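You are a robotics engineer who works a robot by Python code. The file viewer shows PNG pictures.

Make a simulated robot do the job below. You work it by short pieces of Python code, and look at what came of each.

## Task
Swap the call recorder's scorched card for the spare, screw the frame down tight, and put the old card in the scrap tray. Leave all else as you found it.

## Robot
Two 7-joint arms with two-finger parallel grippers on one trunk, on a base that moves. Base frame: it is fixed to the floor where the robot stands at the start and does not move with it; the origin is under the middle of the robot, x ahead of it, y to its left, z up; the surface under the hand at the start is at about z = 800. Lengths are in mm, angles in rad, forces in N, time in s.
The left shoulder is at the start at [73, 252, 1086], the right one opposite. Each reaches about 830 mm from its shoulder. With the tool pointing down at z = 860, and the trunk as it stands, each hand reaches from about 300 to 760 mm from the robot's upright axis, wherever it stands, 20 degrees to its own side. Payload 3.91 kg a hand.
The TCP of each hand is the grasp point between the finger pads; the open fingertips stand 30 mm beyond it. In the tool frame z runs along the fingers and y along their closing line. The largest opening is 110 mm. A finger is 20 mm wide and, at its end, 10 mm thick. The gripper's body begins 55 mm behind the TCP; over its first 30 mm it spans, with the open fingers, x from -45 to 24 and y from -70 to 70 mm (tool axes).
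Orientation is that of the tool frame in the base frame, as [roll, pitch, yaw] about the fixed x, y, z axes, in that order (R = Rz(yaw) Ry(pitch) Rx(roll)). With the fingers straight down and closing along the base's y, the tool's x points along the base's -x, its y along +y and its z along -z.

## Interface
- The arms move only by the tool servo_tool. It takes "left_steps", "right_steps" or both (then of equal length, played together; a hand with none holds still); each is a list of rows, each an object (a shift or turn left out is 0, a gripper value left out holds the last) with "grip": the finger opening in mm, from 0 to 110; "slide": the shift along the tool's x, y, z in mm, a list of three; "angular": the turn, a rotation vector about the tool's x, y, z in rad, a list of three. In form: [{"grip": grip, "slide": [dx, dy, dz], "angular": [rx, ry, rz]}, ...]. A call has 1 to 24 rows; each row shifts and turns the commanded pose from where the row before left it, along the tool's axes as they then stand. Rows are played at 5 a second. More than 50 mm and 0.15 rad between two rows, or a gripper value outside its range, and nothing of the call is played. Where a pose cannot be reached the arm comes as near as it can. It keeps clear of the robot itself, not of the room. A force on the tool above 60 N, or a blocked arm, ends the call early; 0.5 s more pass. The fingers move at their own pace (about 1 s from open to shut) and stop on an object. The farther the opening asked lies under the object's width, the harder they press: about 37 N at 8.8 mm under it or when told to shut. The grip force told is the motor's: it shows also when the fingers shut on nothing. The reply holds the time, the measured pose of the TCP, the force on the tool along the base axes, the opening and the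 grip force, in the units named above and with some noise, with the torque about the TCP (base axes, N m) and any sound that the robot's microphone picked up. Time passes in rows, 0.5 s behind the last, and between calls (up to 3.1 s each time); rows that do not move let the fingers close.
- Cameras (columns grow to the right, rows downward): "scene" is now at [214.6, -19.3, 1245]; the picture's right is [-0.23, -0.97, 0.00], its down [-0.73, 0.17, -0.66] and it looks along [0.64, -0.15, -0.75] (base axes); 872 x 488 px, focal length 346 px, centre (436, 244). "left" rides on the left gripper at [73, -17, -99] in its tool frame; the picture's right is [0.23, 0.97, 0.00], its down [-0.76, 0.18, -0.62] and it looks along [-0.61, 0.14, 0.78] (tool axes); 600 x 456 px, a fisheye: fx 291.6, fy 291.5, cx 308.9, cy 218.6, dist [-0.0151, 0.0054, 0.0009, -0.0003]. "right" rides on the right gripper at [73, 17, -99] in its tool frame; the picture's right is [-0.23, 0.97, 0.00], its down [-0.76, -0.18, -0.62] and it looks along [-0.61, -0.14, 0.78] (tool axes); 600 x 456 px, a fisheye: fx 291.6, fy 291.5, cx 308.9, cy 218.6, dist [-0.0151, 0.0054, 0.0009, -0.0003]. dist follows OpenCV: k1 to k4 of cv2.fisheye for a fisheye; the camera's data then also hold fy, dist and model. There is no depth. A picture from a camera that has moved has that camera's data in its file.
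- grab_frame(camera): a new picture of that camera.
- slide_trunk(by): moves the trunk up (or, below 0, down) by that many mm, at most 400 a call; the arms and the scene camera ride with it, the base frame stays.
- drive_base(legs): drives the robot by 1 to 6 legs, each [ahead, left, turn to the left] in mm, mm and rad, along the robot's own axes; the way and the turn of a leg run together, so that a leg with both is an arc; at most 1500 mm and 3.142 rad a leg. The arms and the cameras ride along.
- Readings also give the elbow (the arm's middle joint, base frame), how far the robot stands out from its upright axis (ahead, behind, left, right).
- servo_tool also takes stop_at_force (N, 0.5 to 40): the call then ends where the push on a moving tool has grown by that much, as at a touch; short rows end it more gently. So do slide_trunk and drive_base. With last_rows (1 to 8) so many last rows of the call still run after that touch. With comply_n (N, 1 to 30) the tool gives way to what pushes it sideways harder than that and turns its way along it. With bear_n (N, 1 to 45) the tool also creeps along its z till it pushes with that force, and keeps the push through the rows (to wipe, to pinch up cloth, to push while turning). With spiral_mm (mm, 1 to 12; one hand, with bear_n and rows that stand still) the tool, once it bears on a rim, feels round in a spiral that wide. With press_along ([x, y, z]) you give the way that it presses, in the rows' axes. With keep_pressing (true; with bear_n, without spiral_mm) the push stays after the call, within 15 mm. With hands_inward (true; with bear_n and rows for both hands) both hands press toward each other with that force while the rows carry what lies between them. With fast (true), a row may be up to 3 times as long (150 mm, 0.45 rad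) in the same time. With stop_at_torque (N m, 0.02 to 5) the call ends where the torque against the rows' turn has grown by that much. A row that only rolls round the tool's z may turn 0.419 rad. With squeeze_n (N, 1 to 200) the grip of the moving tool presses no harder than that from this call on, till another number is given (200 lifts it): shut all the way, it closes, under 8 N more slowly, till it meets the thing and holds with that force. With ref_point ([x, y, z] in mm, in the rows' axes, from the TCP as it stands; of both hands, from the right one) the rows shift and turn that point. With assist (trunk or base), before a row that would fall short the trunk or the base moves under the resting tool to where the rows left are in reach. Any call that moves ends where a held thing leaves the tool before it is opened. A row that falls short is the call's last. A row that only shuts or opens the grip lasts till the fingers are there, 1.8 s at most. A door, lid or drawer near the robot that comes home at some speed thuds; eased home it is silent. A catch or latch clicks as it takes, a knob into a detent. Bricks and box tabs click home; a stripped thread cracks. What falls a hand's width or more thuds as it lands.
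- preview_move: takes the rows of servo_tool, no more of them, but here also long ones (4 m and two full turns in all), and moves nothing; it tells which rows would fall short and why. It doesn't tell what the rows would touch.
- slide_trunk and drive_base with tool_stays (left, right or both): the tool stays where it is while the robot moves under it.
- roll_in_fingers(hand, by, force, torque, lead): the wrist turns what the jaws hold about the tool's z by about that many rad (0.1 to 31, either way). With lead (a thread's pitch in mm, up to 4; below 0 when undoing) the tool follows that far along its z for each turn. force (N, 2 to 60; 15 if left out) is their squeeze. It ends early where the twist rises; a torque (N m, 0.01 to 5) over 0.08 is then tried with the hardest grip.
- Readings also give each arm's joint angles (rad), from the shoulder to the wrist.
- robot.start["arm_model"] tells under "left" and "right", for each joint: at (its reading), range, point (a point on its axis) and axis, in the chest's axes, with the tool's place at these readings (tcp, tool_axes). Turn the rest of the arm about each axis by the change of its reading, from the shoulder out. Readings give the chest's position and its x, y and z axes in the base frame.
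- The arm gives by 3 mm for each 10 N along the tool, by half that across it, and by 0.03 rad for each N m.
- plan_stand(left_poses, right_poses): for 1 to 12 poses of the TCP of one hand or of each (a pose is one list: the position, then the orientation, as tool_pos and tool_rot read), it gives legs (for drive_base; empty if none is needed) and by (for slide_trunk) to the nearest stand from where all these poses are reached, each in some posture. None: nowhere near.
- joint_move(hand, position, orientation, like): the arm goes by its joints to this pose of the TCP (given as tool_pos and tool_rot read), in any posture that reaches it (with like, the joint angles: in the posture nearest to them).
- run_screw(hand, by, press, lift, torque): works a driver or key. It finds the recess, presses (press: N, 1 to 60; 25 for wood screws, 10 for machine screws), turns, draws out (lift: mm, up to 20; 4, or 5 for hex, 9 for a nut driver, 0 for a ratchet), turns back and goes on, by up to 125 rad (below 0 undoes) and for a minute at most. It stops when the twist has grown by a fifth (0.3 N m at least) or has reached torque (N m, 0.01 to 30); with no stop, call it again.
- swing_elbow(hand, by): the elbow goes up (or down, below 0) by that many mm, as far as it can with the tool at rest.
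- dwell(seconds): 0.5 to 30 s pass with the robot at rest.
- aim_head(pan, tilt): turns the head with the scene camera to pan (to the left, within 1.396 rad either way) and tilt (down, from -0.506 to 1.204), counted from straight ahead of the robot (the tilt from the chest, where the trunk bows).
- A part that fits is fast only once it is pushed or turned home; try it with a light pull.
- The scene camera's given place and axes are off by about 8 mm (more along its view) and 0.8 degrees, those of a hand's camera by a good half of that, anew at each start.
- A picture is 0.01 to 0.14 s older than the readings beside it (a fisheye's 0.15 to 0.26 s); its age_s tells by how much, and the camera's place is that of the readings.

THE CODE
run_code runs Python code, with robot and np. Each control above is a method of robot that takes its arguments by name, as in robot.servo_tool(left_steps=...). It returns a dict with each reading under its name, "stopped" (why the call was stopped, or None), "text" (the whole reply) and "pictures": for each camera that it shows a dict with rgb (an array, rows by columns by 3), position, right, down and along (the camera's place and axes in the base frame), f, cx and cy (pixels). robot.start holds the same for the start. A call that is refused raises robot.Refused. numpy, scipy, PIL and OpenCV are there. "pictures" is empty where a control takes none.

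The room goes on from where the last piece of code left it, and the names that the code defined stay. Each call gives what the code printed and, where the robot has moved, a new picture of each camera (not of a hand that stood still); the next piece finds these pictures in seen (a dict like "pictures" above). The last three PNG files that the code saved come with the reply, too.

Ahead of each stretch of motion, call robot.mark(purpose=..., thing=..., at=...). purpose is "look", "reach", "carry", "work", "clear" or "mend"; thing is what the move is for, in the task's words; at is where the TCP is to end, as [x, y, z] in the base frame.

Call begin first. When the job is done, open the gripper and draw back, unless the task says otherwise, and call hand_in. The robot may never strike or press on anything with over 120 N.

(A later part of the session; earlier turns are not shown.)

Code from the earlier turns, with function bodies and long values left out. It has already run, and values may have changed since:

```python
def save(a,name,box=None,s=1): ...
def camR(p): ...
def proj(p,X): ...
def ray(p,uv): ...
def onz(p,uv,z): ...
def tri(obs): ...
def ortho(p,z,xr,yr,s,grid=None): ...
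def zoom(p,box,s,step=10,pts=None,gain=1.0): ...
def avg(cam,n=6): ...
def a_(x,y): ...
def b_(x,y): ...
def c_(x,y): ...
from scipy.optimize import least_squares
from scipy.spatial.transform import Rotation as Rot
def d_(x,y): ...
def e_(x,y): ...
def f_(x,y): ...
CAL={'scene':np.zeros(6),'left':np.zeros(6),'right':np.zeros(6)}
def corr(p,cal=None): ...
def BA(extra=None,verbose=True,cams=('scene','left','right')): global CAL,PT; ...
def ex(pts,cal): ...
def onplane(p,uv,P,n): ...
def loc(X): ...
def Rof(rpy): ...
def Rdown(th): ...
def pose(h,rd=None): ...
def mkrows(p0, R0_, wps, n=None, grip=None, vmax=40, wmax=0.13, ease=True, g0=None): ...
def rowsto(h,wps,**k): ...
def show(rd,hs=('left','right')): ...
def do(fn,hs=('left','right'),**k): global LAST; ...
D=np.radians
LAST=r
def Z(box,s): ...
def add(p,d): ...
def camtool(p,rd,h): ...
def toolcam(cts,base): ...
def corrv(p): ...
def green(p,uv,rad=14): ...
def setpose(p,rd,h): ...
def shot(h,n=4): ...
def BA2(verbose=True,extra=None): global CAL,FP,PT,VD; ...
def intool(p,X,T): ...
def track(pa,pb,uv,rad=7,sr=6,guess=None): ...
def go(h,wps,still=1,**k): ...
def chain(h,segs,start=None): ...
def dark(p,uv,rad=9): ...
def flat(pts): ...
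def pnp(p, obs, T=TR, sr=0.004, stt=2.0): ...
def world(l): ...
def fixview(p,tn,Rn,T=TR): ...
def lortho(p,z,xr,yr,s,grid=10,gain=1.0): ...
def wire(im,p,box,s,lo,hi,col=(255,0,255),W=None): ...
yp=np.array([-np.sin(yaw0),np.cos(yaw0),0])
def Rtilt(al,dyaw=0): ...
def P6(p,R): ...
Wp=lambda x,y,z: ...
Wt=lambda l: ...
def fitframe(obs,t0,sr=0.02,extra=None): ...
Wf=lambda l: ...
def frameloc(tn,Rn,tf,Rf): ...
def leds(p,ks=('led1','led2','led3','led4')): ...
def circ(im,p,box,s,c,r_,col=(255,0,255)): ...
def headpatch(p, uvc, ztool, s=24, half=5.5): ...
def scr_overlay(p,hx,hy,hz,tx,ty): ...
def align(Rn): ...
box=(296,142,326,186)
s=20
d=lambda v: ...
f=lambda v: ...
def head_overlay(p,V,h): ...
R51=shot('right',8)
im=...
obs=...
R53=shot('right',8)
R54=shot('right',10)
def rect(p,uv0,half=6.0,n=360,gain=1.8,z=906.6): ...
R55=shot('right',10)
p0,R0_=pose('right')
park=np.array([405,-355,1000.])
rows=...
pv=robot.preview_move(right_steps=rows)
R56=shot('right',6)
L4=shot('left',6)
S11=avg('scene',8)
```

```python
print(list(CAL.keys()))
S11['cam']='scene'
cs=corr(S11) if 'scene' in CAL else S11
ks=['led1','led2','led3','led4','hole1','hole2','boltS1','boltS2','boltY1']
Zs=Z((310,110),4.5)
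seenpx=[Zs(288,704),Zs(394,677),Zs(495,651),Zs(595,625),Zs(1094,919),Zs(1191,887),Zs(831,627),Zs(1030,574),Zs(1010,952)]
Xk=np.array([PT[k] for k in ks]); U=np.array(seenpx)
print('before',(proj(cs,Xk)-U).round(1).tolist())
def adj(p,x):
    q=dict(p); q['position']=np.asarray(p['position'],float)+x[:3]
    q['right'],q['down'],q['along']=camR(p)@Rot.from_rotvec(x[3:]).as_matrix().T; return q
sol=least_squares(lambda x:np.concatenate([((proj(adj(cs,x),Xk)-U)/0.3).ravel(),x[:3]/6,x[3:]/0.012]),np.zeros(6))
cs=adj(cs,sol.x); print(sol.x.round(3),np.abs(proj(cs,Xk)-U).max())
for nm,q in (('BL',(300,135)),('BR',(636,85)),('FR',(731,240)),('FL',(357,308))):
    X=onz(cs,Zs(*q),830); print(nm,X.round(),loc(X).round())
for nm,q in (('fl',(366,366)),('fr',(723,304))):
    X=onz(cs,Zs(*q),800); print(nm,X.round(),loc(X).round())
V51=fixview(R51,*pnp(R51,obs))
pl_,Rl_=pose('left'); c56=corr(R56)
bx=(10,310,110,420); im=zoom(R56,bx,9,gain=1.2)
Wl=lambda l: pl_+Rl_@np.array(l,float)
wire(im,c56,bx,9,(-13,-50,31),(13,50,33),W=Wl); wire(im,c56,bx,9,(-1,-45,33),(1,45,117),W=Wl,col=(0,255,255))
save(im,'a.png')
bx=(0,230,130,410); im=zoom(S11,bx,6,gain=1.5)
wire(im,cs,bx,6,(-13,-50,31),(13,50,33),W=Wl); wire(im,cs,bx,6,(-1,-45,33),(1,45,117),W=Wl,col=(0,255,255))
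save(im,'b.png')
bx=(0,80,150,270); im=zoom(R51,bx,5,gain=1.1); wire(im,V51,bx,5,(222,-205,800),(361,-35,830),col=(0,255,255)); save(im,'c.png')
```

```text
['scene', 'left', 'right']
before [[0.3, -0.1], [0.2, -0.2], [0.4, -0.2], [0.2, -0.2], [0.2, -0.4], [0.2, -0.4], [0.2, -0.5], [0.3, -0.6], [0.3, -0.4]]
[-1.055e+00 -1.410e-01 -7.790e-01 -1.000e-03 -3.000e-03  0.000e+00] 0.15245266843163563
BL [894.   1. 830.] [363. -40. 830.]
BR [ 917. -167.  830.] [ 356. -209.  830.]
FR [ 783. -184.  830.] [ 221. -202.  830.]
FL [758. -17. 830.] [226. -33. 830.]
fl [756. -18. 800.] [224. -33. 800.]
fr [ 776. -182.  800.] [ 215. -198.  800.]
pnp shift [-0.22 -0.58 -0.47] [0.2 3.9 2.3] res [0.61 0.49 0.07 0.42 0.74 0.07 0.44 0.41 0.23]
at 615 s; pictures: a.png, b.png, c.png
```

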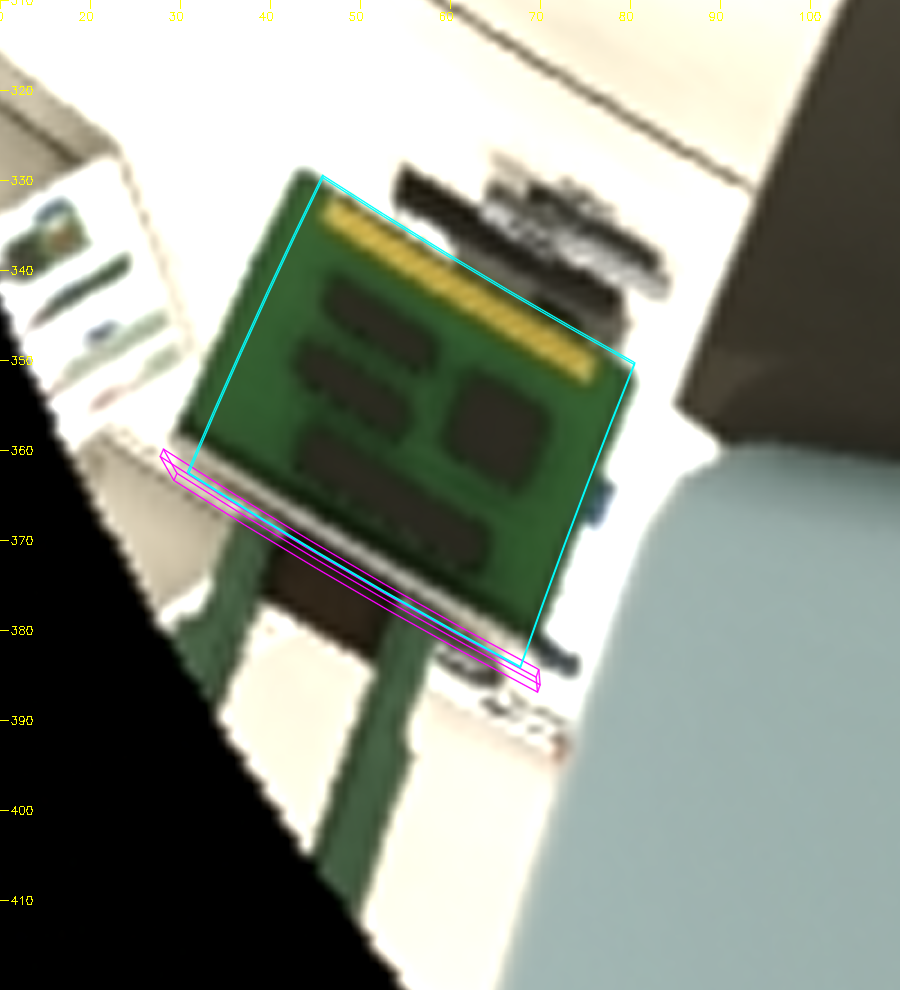

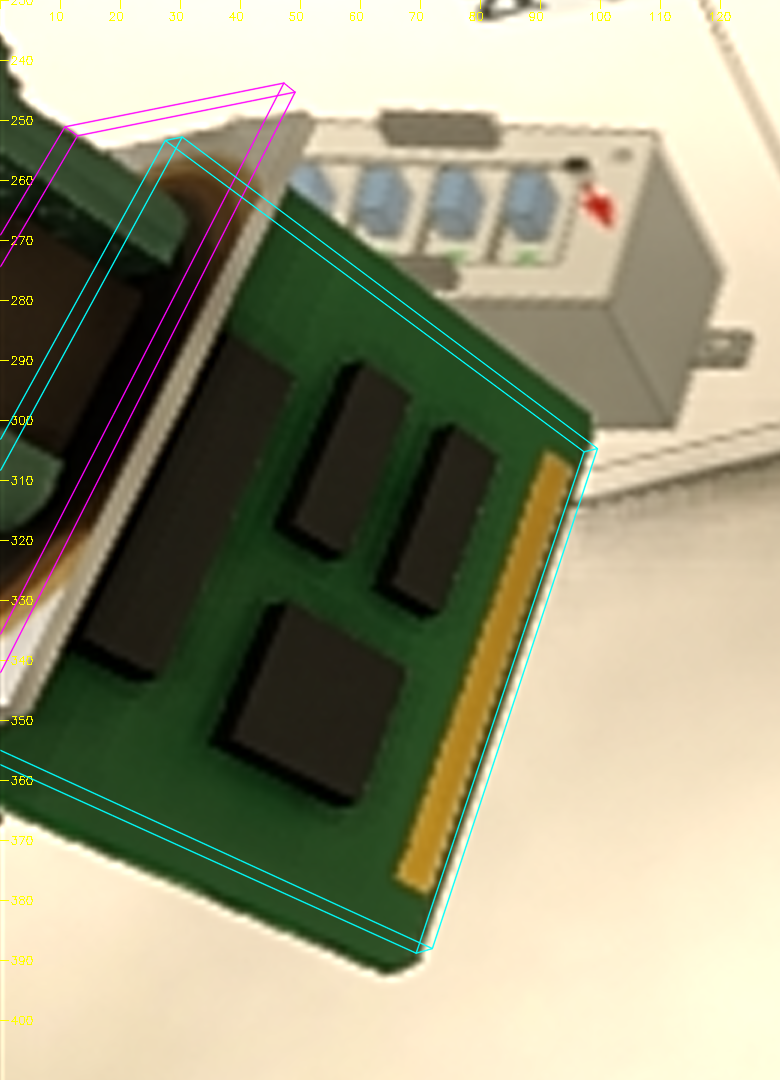

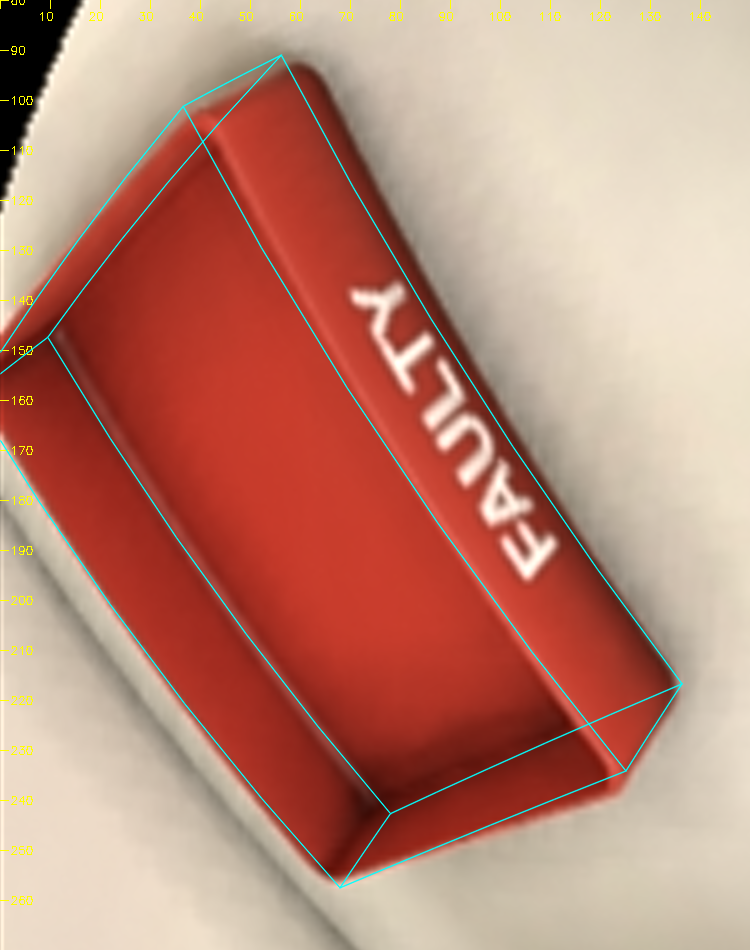

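```python
def place_pose(al,dy,xe=342,ye=-112,lift=0,back=0):
    R=Rtilt(D(al),D(dy)); e=world([xe,ye,804.0])
    return e-R[:,2]*(117+back)+[0,0,lift],R
def longrow(p0,R0,p1,R1):
    return {'slide':f(R0.T@(p1-p0)),'angular':f(Rot.from_matrix(R0.T@R1).as_rotvec())}
pl_,Rl_=pose('left')
pf,Rf=place_pose(57,-4); print(pf,loc(pf))
print(robot.plan_stand(left_poses=[P6(*place_pose(57,-4)),P6(*place_pose(57,-4,lift=70,back=20))])['text'][:400])
for dv in [(100,-50),(120,-80),(150,-75),(130,-120),(170,-100)]:
    dvv=np.array([dv[0],dv[1],0.])
    mid=np.array([480,120,1060.]); Rm=Rdown(D(-130))
    p1,R1=place_pose(57,-4,lift=130,back=20); p2,R2=place_pose(57,-4,lift=60,back=10)
    seq=[(pl_,Rl_),(mid,Rm),(p1-dvv,R1),(p2-dvv,R2),(pf-dvv,Rf)]
    rows=[longrow(*seq[i],*seq[i+1]) for i in range(len(seq)-1)]
    print(dv,robot.preview_move(left_steps=rows)['text'][:500].replace('\n',' | '))
print(robot.start['arm_model']['left'])
```

```text
[788.7532278  -84.51628672 867.7227671 ] [ 244.12204415 -105.04912154  867.7227671 ]
legs: [[150.0, -75.0, 0.0]]
by: 0.0
(100, -50) every row is in reach
(120, -80) every row is in reach
(150, -75) every row is in reach
(130, -120) every row is in reach
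(170, -100) every row is in reach
{'at': [2.42496, 0.45955, -1.26205, 1.8106, 1.97763, -1.91934, 1.47009], 'range': [[-1.15192, 2.96706], [-0.40143, 2.56563], [-2.56563, 2.56563], [0.03491, 2.51327], [-2.86234, 2.86234], [-2.00713, 2.00713], [-3.00197, 3.00197]], 'point': [[20.0, 182.0, 0.0], [20.0, 252.0, 0.0], [78.8, 296.3, 67.5], [217.4, 374.0, 240.4], [225.8, 289.0, 297.5], [206.4, 93.7, 369.2], [234.5, 93.7, 321.9]], 'axis': [[0.0, -1.0, 0.0], [-0.754, 0.0, 0.6569], [-0.5887, -0.4436, -0.6757], [0.8069, -0.2723, -0.5242], [0.0927, 0.9348, -0.3429], [-0.8551, -0.1017, -0.5084], [-0.5111, 0.0007, 0.8595]], 'slides': [False, False, False, False, False, False, False], 'tcp': [303.5, 93.6, 205.8], 'tool_axes': [[-0.8595, -0.0011, -0.5111], [-0.0006, 1.0, -0.0012], [0.5111, -0.0007, -0.8595]]}
at 615 s; pictures: scene
```

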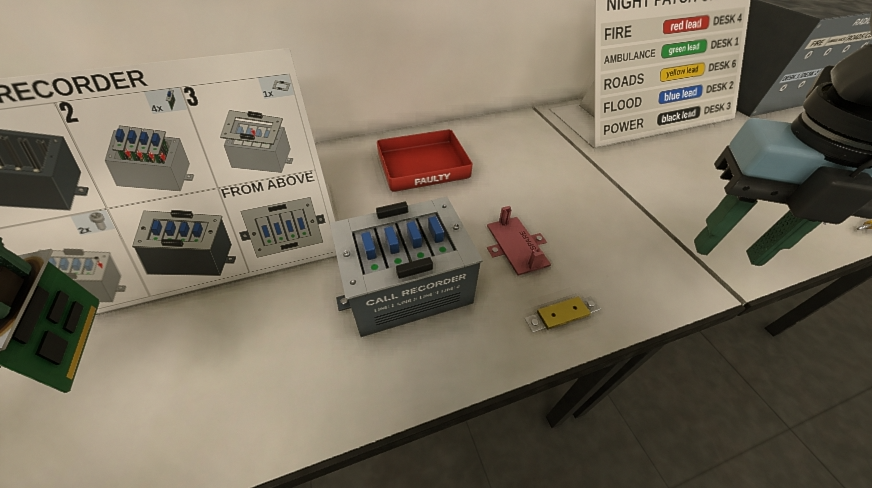

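```python
cL=corr(L4)
def tri2(pa,ua,pb,ub):
    o1,d1=ray(pa,ua); o2,d2=ray(pb,ub); A=np.column_stack([d1,-d2]); t=np.linalg.lstsq(A,o2-o1,rcond=None)[0]
    a,b=o1+t[0]*d1,o2+t[1]*d2; return (a+b)/2,np.linalg.norm(a-b)
print('right knee',tri2(c56,(303,195),cL,(152,152)))
print('bench edge',[onz(c56,q,800).round() for q in ((160,291),(265,155),(400,15))],[onz(cL,q,800).round() for q in ((195,20),(186,250))])
# clearance model
PB0,PB1,PT0=np.array([606,70,800.]),np.array([530,485,800.]),np.array([750,97,1060.])
poster=np.array([PB0+a*(PB1-PB0)+b*(PT0-PB0) for a in np.linspace(0,1,43) for b in np.linspace(0,1,31)])
def boxpts(lo,hi,st=10): 
    g=np.meshgrid(*[np.linspace(l,h,max(2,int((h-l)/st)+1)) for l,h in zip(lo,hi)]); return np.stack([x.ravel() for x in g],1)
rec=np.array([world(q) for q in np.vstack([boxpts((-64,-86,880),(64,86,904),8),boxpts((-59,-52,904),(59,52,920),8)])])
rim=np.array([world(q) for q in boxpts((221,-206,820),(362,-34,830),4) if not(225<q[0]<358 and -202<q[1]<-38)])
parts={'card':np.vstack([boxpts((-13,-50,34),(13,50,38)),boxpts((-6,-48,38),(1,48,117))]),
       'fingers':boxpts((-10,-36,-55),(10,36,31)),'body':np.vstack([boxpts((-45,-70,-130),(30,70,-55)),boxpts((50,-45,-125),(100,15,-80))]),
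       'wrist':boxpts((-48,-48,-240),(48,48,-130),12)}
from scipy.spatial import cKDTree
KD={'poster':cKDTree(poster),'rec':cKDTree(rec),'rim':cKDTree(rim)}
def clear(p0,R0,rows):
    res={}; p,R=np.array(p0,float),R0
    for j,r in enumerate(rows):
        p=p+R@np.array(r.get('slide',[0,0,0])); R=R@Rot.from_rotvec(r.get('angular',[0,0,0])).as_matrix()
        for a,P_ in parts.items():
            W_=p+P_@R.T
            for b,kd in KD.items():
                d_=kd.query(W_)[0].min()
                if d_<res.get((a,b),(1e9,))[0]: res[(a,b)]=(round(float(d_)),j)
    return {k:v for k,v in res.items() if v[0]<90}
dvv=np.array([110,-100,0.])
print('after drive',clear(pl_+dvv,Rl_,[{}]))
Rm=Rot.from_rotvec(D(-18)*yp).as_matrix()@Rdown(D(-140))
p1,R1=place_pose(55,-4,lift=95,back=15); print(p1)
wps=[([575,30,1062],Rm),([690,-70,1020],place_pose(42,0)[1]),(p1,R1)]
rows=mkrows(pl_+dvv,Rl_,wps,vmax=30,wmax=0.125); print(len(rows),clear(pl_+dvv,Rl_,rows))
print(robot.preview_move(left_steps=mkrows(pl_,Rl_,[(np.array(w[0])-dvv,w[1]) for w in wps]+[(place_pose(57,-4)[0]-dvv,place_pose(57,-4)[1])],vmax=35,wmax=0.14))['text'][:300])
print('final',clear(*place_pose(55,-4),[{}]))
```

```text
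right knee (array([ 115.89190815, -115.00705506,  437.09451404]), np.float64(12.692979769895734))
bench edge [array([315.,  65., 800.]), array([ 378., -271.,  800.]), array([ 416., -475.,  800.])] [array([275., 316., 800.]), array([337., -42., 800.])]
after drive {('card', 'poster'): (63, 0)}
[778.80950393 -85.60928107 974.7120896 ]
19 {('card', 'poster'): (45, 11), ('card', 'rec'): (33, 8), ('card', 'rim'): (77, 18)}
every row is in reach
final {('card', 'rim'): (21, 0), ('fingers', 'rim'): (36, 0), ('body', 'rec'): (51, 0), ('body', 'rim'): (54, 0), ('wrist', 'rec'): (22, 0)}
at 615 s; pictures: scene
```

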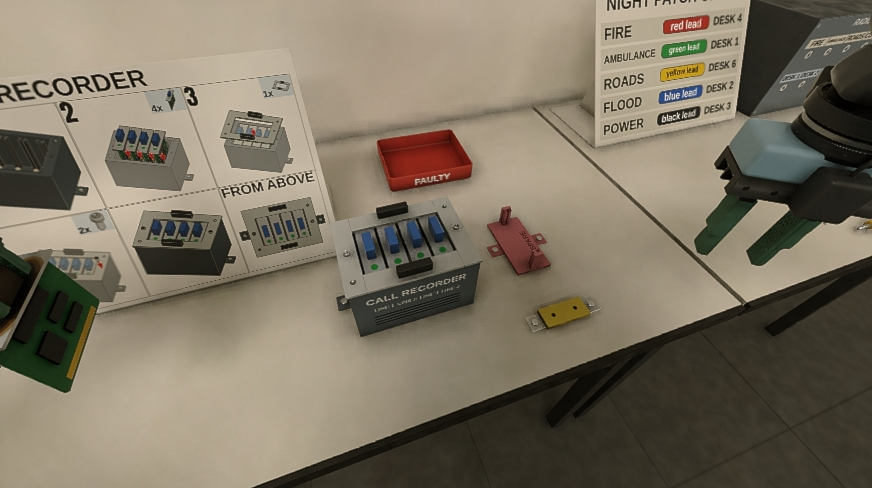

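```python
pf,Rf=place_pose(50,-3,ye=-125)
robot.mark(purpose='carry',thing='scorched card to the scrap tray',at=f(pf))
rd=do(robot.drive_base,legs=[[120,-110,0]])
print([ln for ln in rd['text'].split('\n') if ln.startswith(('robot x','chest','stands','trunk'))])
S12=avg('scene',5); S12['cam']='scene'; c12=adj(corr(S12),sol.x)
bx=(0,0,872,488); im=zoom(S12,bx,1.7,step=50,pts=[proj(c12,PT[k]) for k in ('led1','led4','hole1','hole2','boltS1')]); wire(im,c12,np.array(bx),1.7,(222,-205,800),(361,-35,830),col=(0,255,255)); save(im,'s.png')
```

```text
t 616.9 stopped: None
left [ 543.3  178.7 1038.8] th -79.5 z [ 0.     0.002 -1.   ] F [-0.4, -0.7, -0.2] T [0.03, 0.0, -0.01] grip 31.0 37.0 q [2.365, 1.075, -1.428, 2.072, 1.869, -1.833, -0.342]
right [ 525.3 -464.2  997.4] th 155.0 z [ 0.003 -0.001 -1.   ] F [0.8, 0.9, -0.1] T [-0.02, 0.01, -0.01] grip 39.6 0.0 q [2.171, 1.288, -1.321, 2.14, -1.382, 1.822, 1.314]
['trunk travel left (down, up): [-354.0, 161.0]', 'robot x, y, heading: [120.2, -110.0, 0.004]', 'stands out: [490.0, 305.0, 599.0, 635.0]', 'chest position: [175.7, -110.4, 1099.1]', 'chest axes: [[0.8614, 0.0001, -0.5079], [0.0001, 1.0, 0.0004], [0.5079, -0.0004, 0.8614]]']
at 617 s; pictures: scene, right, left, s.png
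```

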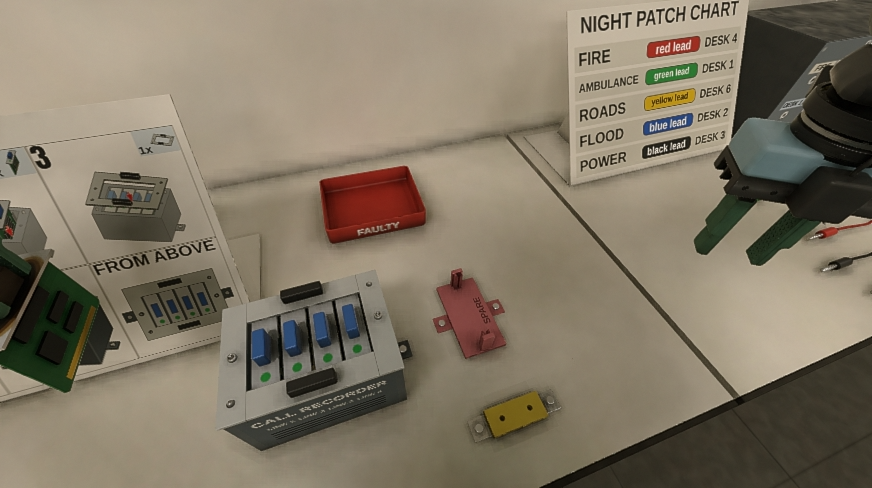

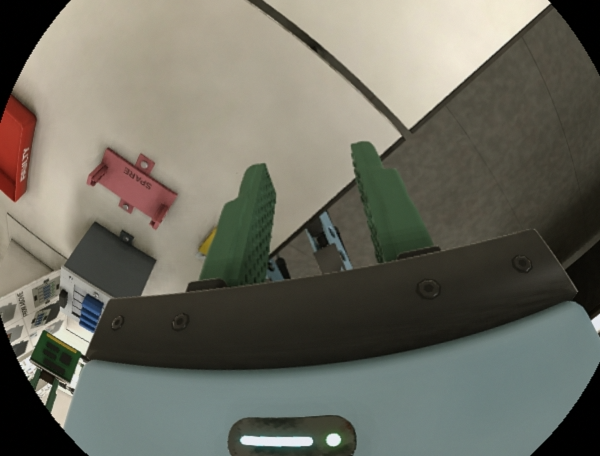

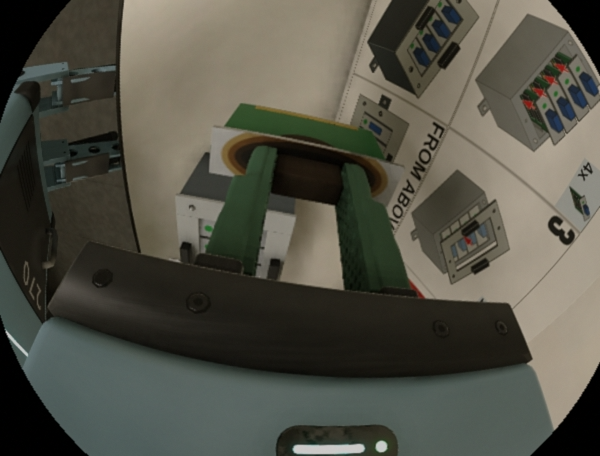

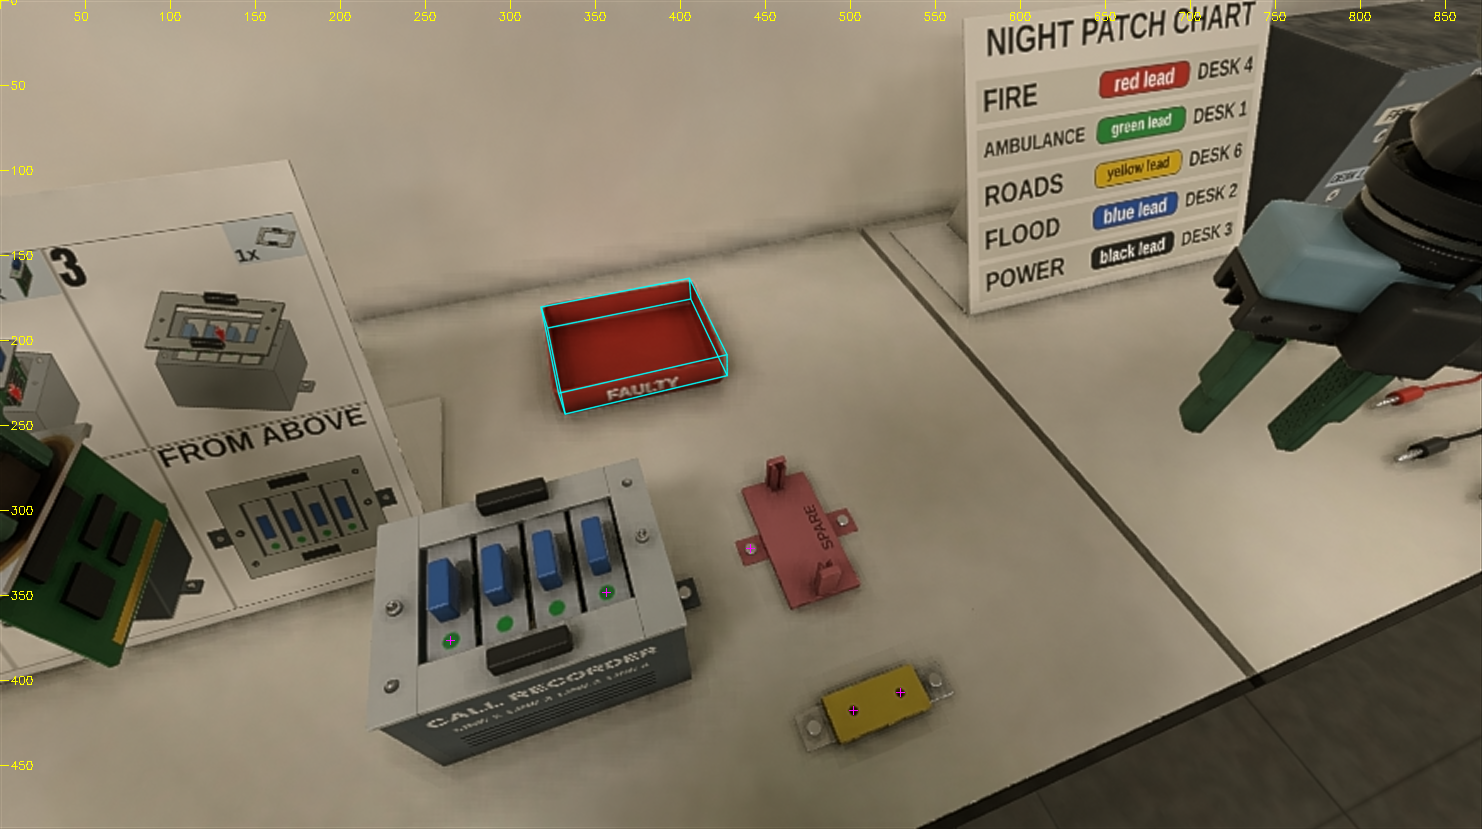

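```python
PT0n,e_=tri2(cs,(289,48.5),c12,(170,94.5)); print('poster corner',PT0n.round(),e_)
PT0=PT0n if e_<8 else PT0
poster=np.array([PB0+a*(PB1-PB0)+b*(PT0-PB0) for a in np.linspace(0,1,43) for b in np.linspace(0,1,31)]); KD['poster']=cKDTree(poster)
pl_,Rl_=pose('left')
Rm=Rot.from_rotvec(D(-14)*yp).as_matrix()@Rdown(D(-135))
p1,R1=place_pose(50,-3,ye=-125,lift=65,back=10); print(p1)
wps=[([575,20,1066],Rm),([680,-85,1030],place_pose(36,6)[1]),(p1,R1)]
rows=mkrows(pl_,Rl_,wps,vmax=30,wmax=0.125)+[{},{}]
cl=clear(pl_,Rl_,rows); print(len(rows),cl)
pv=robot.preview_move(left_steps=rows); print(pv['text'][:300])
assert 'every row' in pv['text'] and min(v[0] for v in cl.values())>=28
do(robot.servo_tool,left_steps=rows)
print(LAST['left_elbow'])
L5=shot('left',5); R57=shot('right',5); save(L5['rgb'],'l.png',s=1.6); save(R57['rgb'],'r.png',s=2)
```

```text
poster corner [ 754.   98. 1063.] 0.38113225325036226
[792.1174556  -98.90006995 950.63402643]
21 {('card', 'poster'): (55, 2), ('card', 'rec'): (26, 8), ('card', 'rim'): (50, 18)}
every row is in reach
Traceback (most recent call last):
  File "code133", line 11, in <module>
    assert 'every row' in pv['text'] and min(v[0] for v in cl.values())>=28
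           ^^^^^^^^^^^^^^^^^^^^^^^^^^^^^^^^^^^^^^^^^^^^^^^^^^^^^^^^^^^^^^^^
AssertionError
at 617 s; pictures: scene
```

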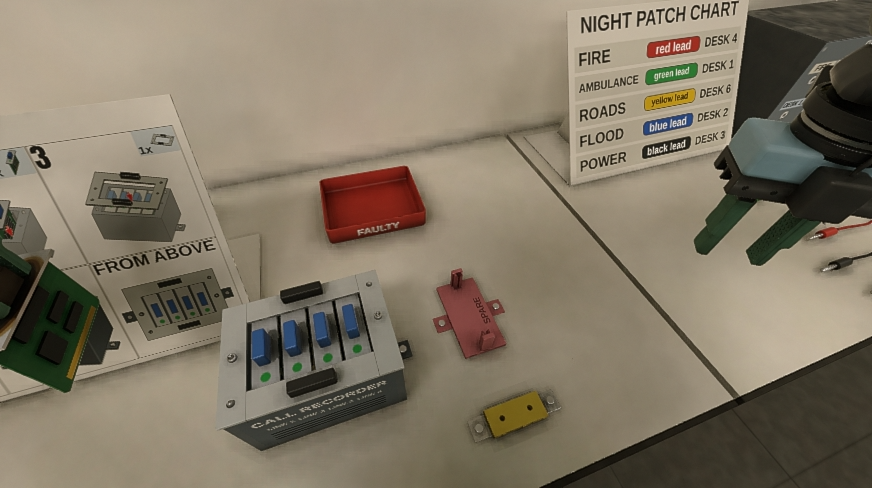

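```python
wps=[([575,20,1078],Rm),([680,-85,1036],place_pose(36,6)[1]),(p1,R1)]
rows=mkrows(pl_,Rl_,wps,vmax=30,wmax=0.125)+[{},{}]
cl=clear(pl_,Rl_,rows); print(len(rows),cl)
pv=robot.preview_move(left_steps=rows); print(pv['text'][:300])
assert 'every row' in pv['text'] and min(v[0] for v in cl.values())>=28
do(robot.servo_tool,left_steps=rows)
print(LAST['left_elbow'])
L5=shot('left',5); R57=shot('right',5); save(L5['rgb'],'l.png',s=1.6); save(R57['rgb'],'r.png',s=2)
```

```text
21 {('card', 'poster'): (55, 0), ('card', 'rec'): (36, 8), ('card', 'rim'): (50, 18)}
every row is in reach
t 621.1 stopped: None
left [790.8 -98.2 952. ] th -173.0 z [ 0.758  0.091 -0.646] F [-0.8, 0.3, -0.5] T [0.01, 0.02, 0.0] grip 31.0 36.7 q [2.257, 0.145, -1.817, 1.435, 0.86, -1.292, -1.541]
right [ 525.1 -464.1  997.7] th 155.0 z [ 0.005 -0.002 -1.   ] F [0.5, 0.7, -0.4] T [-0.01, -0.04, 0.03] grip 39.6 0.1 q [2.178, 1.288, -1.318, 2.138, -1.379, 1.827, 1.316]
  > left joints allow a turn about the tool's z of: [1.745, -5.585]
[525.1, 160.4, 1131.9]
at 621 s; pictures: scene, left, l.png, r.png
```

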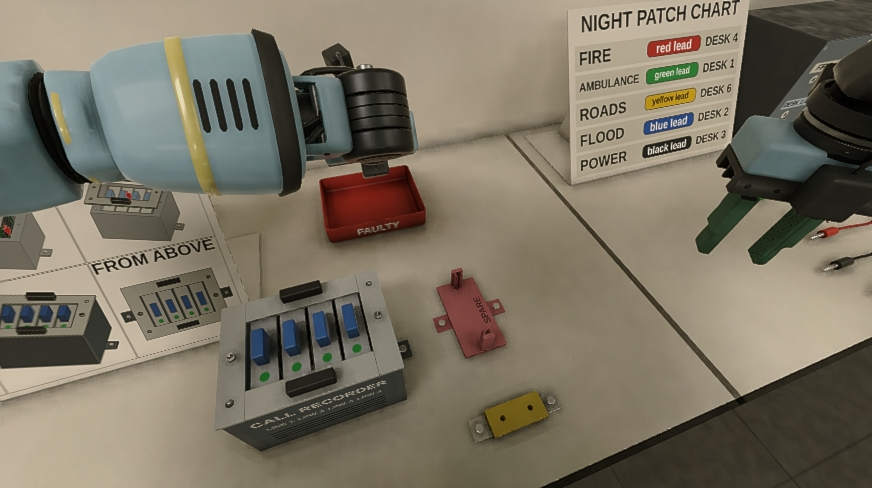

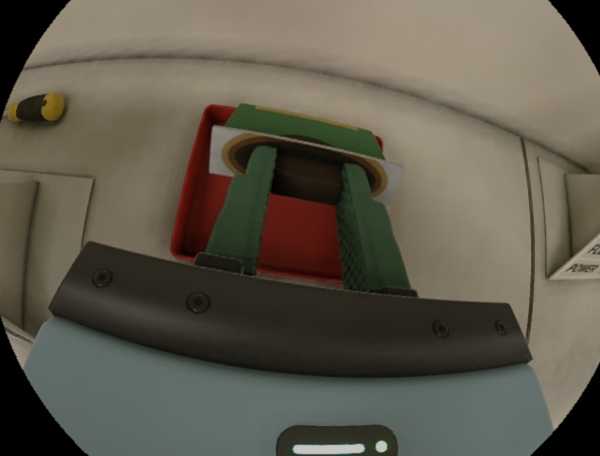

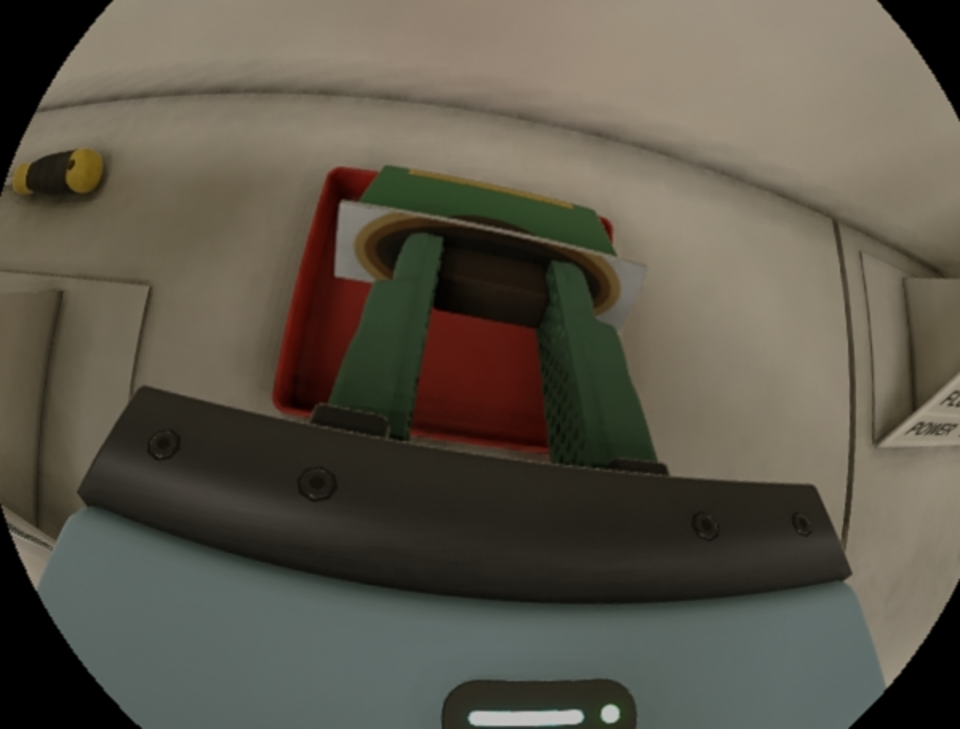

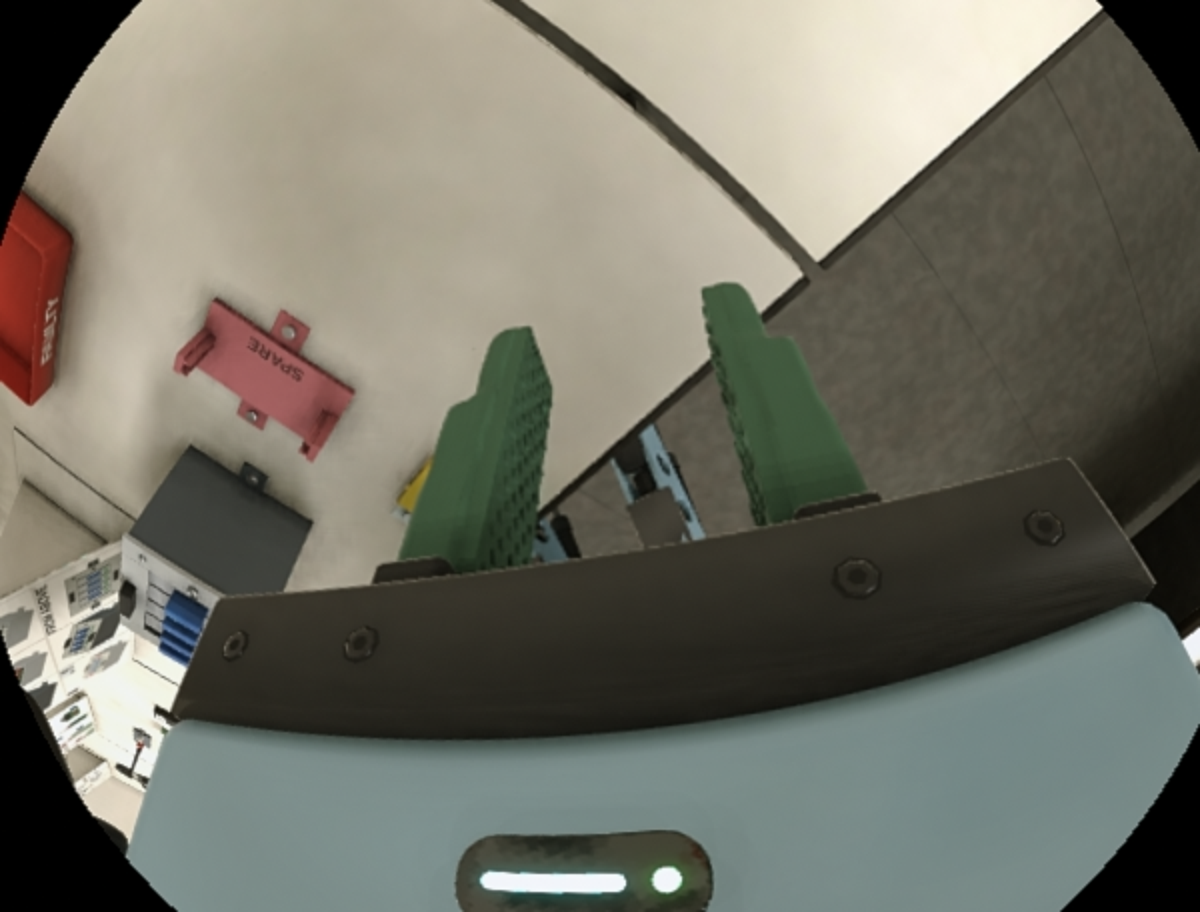

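```python
c5=corr(L5)
for nm,q in (('BL',(206,103)),('FL',(170,255)),('BR',(384,136))):
    print(nm,loc(onz(c5,q,830)).round())
bx=np.array((140,80,440,310)); im=zoom(L5,bx,4,step=20,gain=1.7); wire(im,c5,bx,4,(222,-205,800),(361,-35,830),col=(0,255,255))
pl_,Rl_=pose('left'); Wl=lambda l: pl_+Rl_@np.array(l,float)
wire(im,c5,bx,4,(-13,-50,35),(13,50,38),W=Wl); wire(im,c5,bx,4,(-1,-48,38),(1,48,117),W=Wl,col=(255,255,0))
save(im,'a.png')
p2,R2=place_pose(55,-3,xe=342,ye=-122,lift=10); p3,R3=place_pose(55,-3,xe=342,ye=-122,lift=-8)
rowsA=mkrows(pl_,Rl_,[(p2,R2)],vmax=18); rowsB=mkrows(p2,R2,[(p3,R3)],n=6,ease=False)
print(clear(pl_,Rl_,rowsA+rowsB)); print(robot.preview_move(left_steps=rowsA+rowsB)['text'][:200])
```

```text
BL [360. -35. 830.]
FL [220. -30. 830.]
BR [ 354. -207.  830.]
{('card', 'rim'): (18, 4), ('fingers', 'rim'): (31, 10), ('body', 'rec'): (51, 8), ('body', 'rim'): (50, 10), ('wrist', 'rec'): (16, 10)}
every row is in reach
at 621 s; pictures: scene, a.png
```

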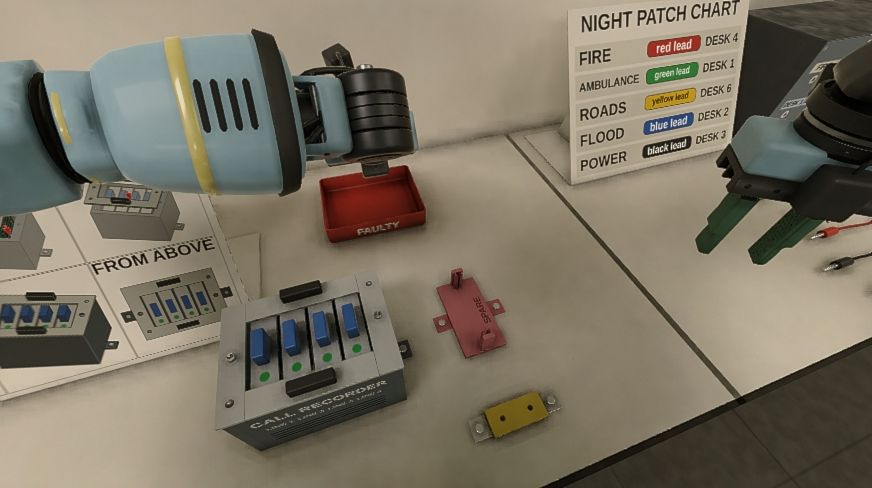

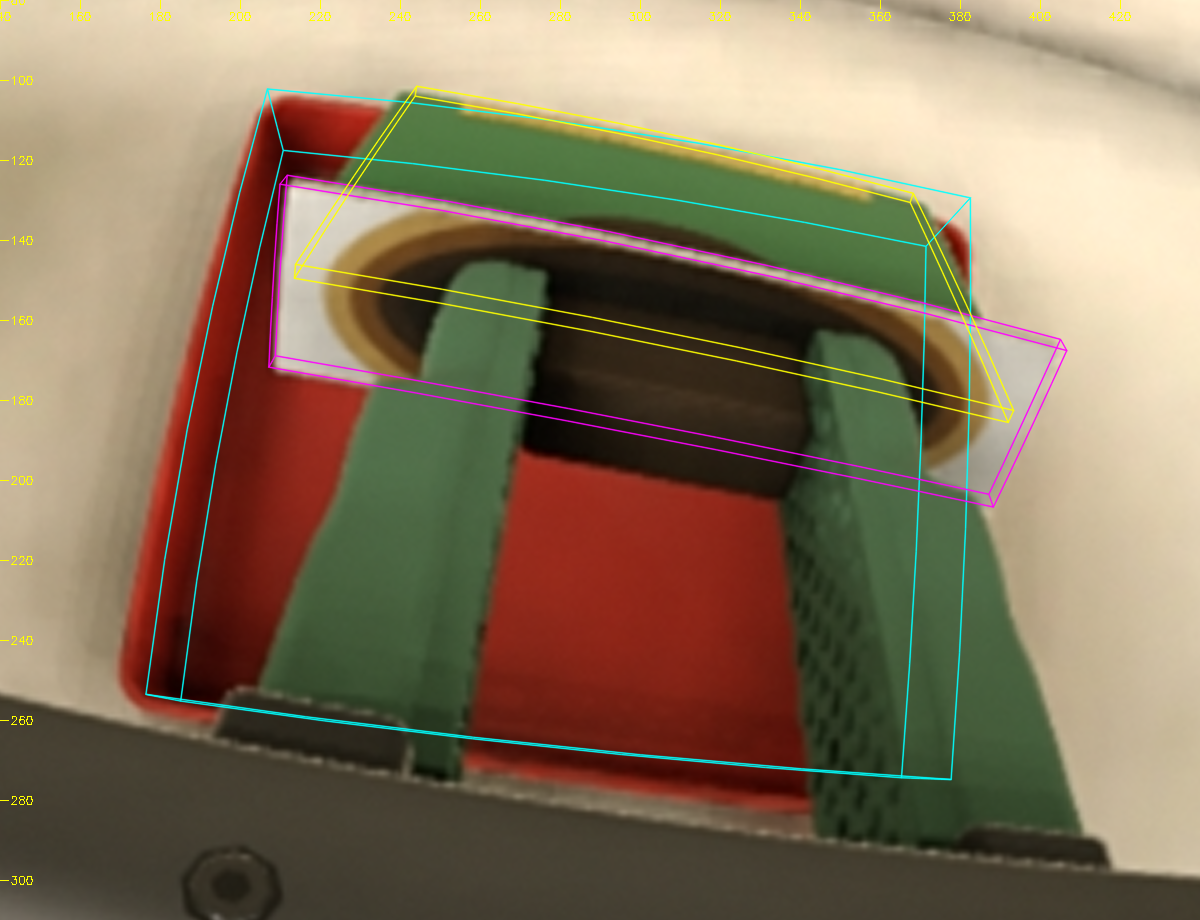

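```python
p2,R2=place_pose(53,-3,xe=339,ye=-120,lift=9); p3,R3=place_pose(53,-3,xe=339,ye=-120,lift=-9)
rowsA=mkrows(pl_,Rl_,[(p2,R2)],vmax=18); rowsB=mkrows(p2,R2,[(p3,R3)],n=7,ease=False)
print(clear(pl_,Rl_,rowsA+rowsB))
robot.mark(purpose='carry',thing='scorched card into the scrap tray',at=f(place_pose(53,-3,xe=339,ye=-120)[0]))
rd=do(robot.servo_tool,hs=['left'],left_steps=rowsA)
if not rd['stopped']:
    rd=do(robot.servo_tool,hs=['left'],left_steps=rowsB,stop_at_force=2.5)
pl_,Rl_=pose('left'); print('card edge',loc(pl_+Rl_[:,2]*117).round(1),LAST['left_elbow'])
```

```text
{('card', 'rim'): (21, 4), ('fingers', 'rim'): (32, 11), ('body', 'rec'): (52, 10), ('body', 'rim'): (54, 11), ('wrist', 'rec'): (24, 11)}
t 622.6 stopped: None
left [792.4 -94.9 884.1] th -172.3 z [ 0.794  0.105 -0.599] F [0.2, -0.1, -0.5] T [-0.01, 0.04, 0.01] grip 31.0 37.1 q [2.14, 0.134, -1.897, 1.429, 0.672, -1.255, -1.407]
  > left joints allow a turn about the tool's z of: [1.92, -5.411]
t 624.4 stopped: stopped in row 6 (left hand): the force on the tool changed by as much as was asked; the commanded pose now lies on the row's line, as far along as the tool got
left [791.5 -94.6 871.9] th -172.5 z [ 0.796  0.103 -0.597] F [-0.2, 0.1, 0.4] T [0.09, -0.09, 0.01] grip 31.0 37.4 q [2.119, 0.127, -1.904, 1.415, 0.651, -1.25, -1.396]
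  > left joints allow a turn about the tool's z of: [1.92, -5.411]
  > stopped in row 6 (left hand): the force on the tool changed by as much as was asked; the commanded pose now lies on the row's line, as far along as the tool got
card edge [ 338.8 -120.3  802. ] [529.1, 157.0, 1081.0]
at 624 s; pictures: scene, left
```

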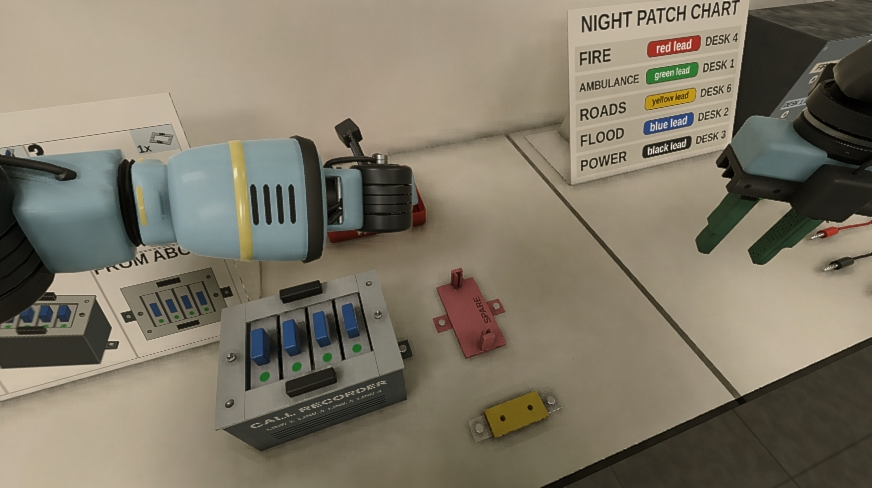

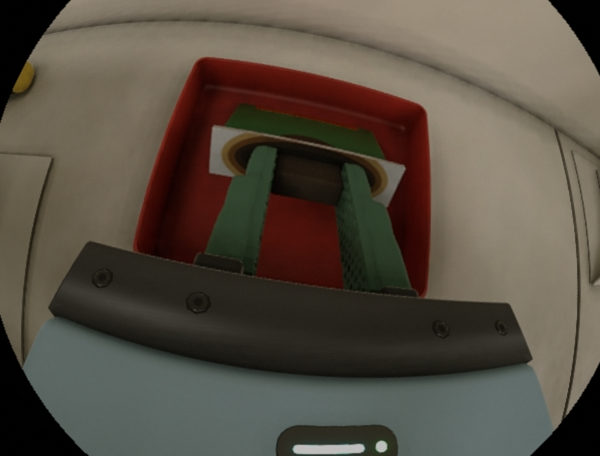

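```python
pl_,Rl_=pose('left'); parts.pop('card',None)
end=np.array([545,70,1075.])
rows=[{'grip':50.0},{},{}]+mkrows(pl_,Rl_,[(pl_+[-20,0,95],Rl_),([680,-50,1045],Rtilt(D(46),D(-3))),(end,Rtilt(D(35),D(-3)))],vmax=34)+[{},{}]
print(len(rows),clear(pl_,Rl_,rows)); pv=robot.preview_move(left_steps=rows); print(pv['text'][:200])
assert 'every row' in pv['text']
robot.mark(purpose='clear',thing='scorched card in the scrap tray',at=f(end))
rd=do(robot.servo_tool,left_steps=rows)
S13=avg('scene',10); L6=shot('left',6)
save(zoom(S13,(200,150,580,460),3.8,step=20,gain=1.25),'s.png'); save(L6['rgb'],'l.png',s=2)
```

```text
19 {('fingers', 'rim'): (37, 2), ('body', 'rec'): (52, 2), ('body', 'rim'): (58, 0), ('wrist', 'rec'): (27, 2)}
every row is in reach
t 628.6 stopped: None
left [ 544.9   69.5 1075.9] th -172.7 z [ 0.565  0.073 -0.822] F [-0.4, -0.1, -0.6] T [0.0, 0.01, -0.02] grip 50.2 0.1 q [2.574, 0.81, -1.491, 2.37, 1.491, -1.698, -1.482]
right [ 525.2 -464.4  997.6] th 155.0 z [ 0.005 -0.002 -1.   ] F [-0.2, 0.2, -0.2] T [0.01, 0.03, 0.03] grip 39.6 0.1 q [2.182, 1.286, -1.314, 2.138, -1.375, 1.833, 1.316]
  > left joints allow a turn about the tool's z of: [1.396, -4.538]
at 629 s; pictures: scene, left, s.png, l.png
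```

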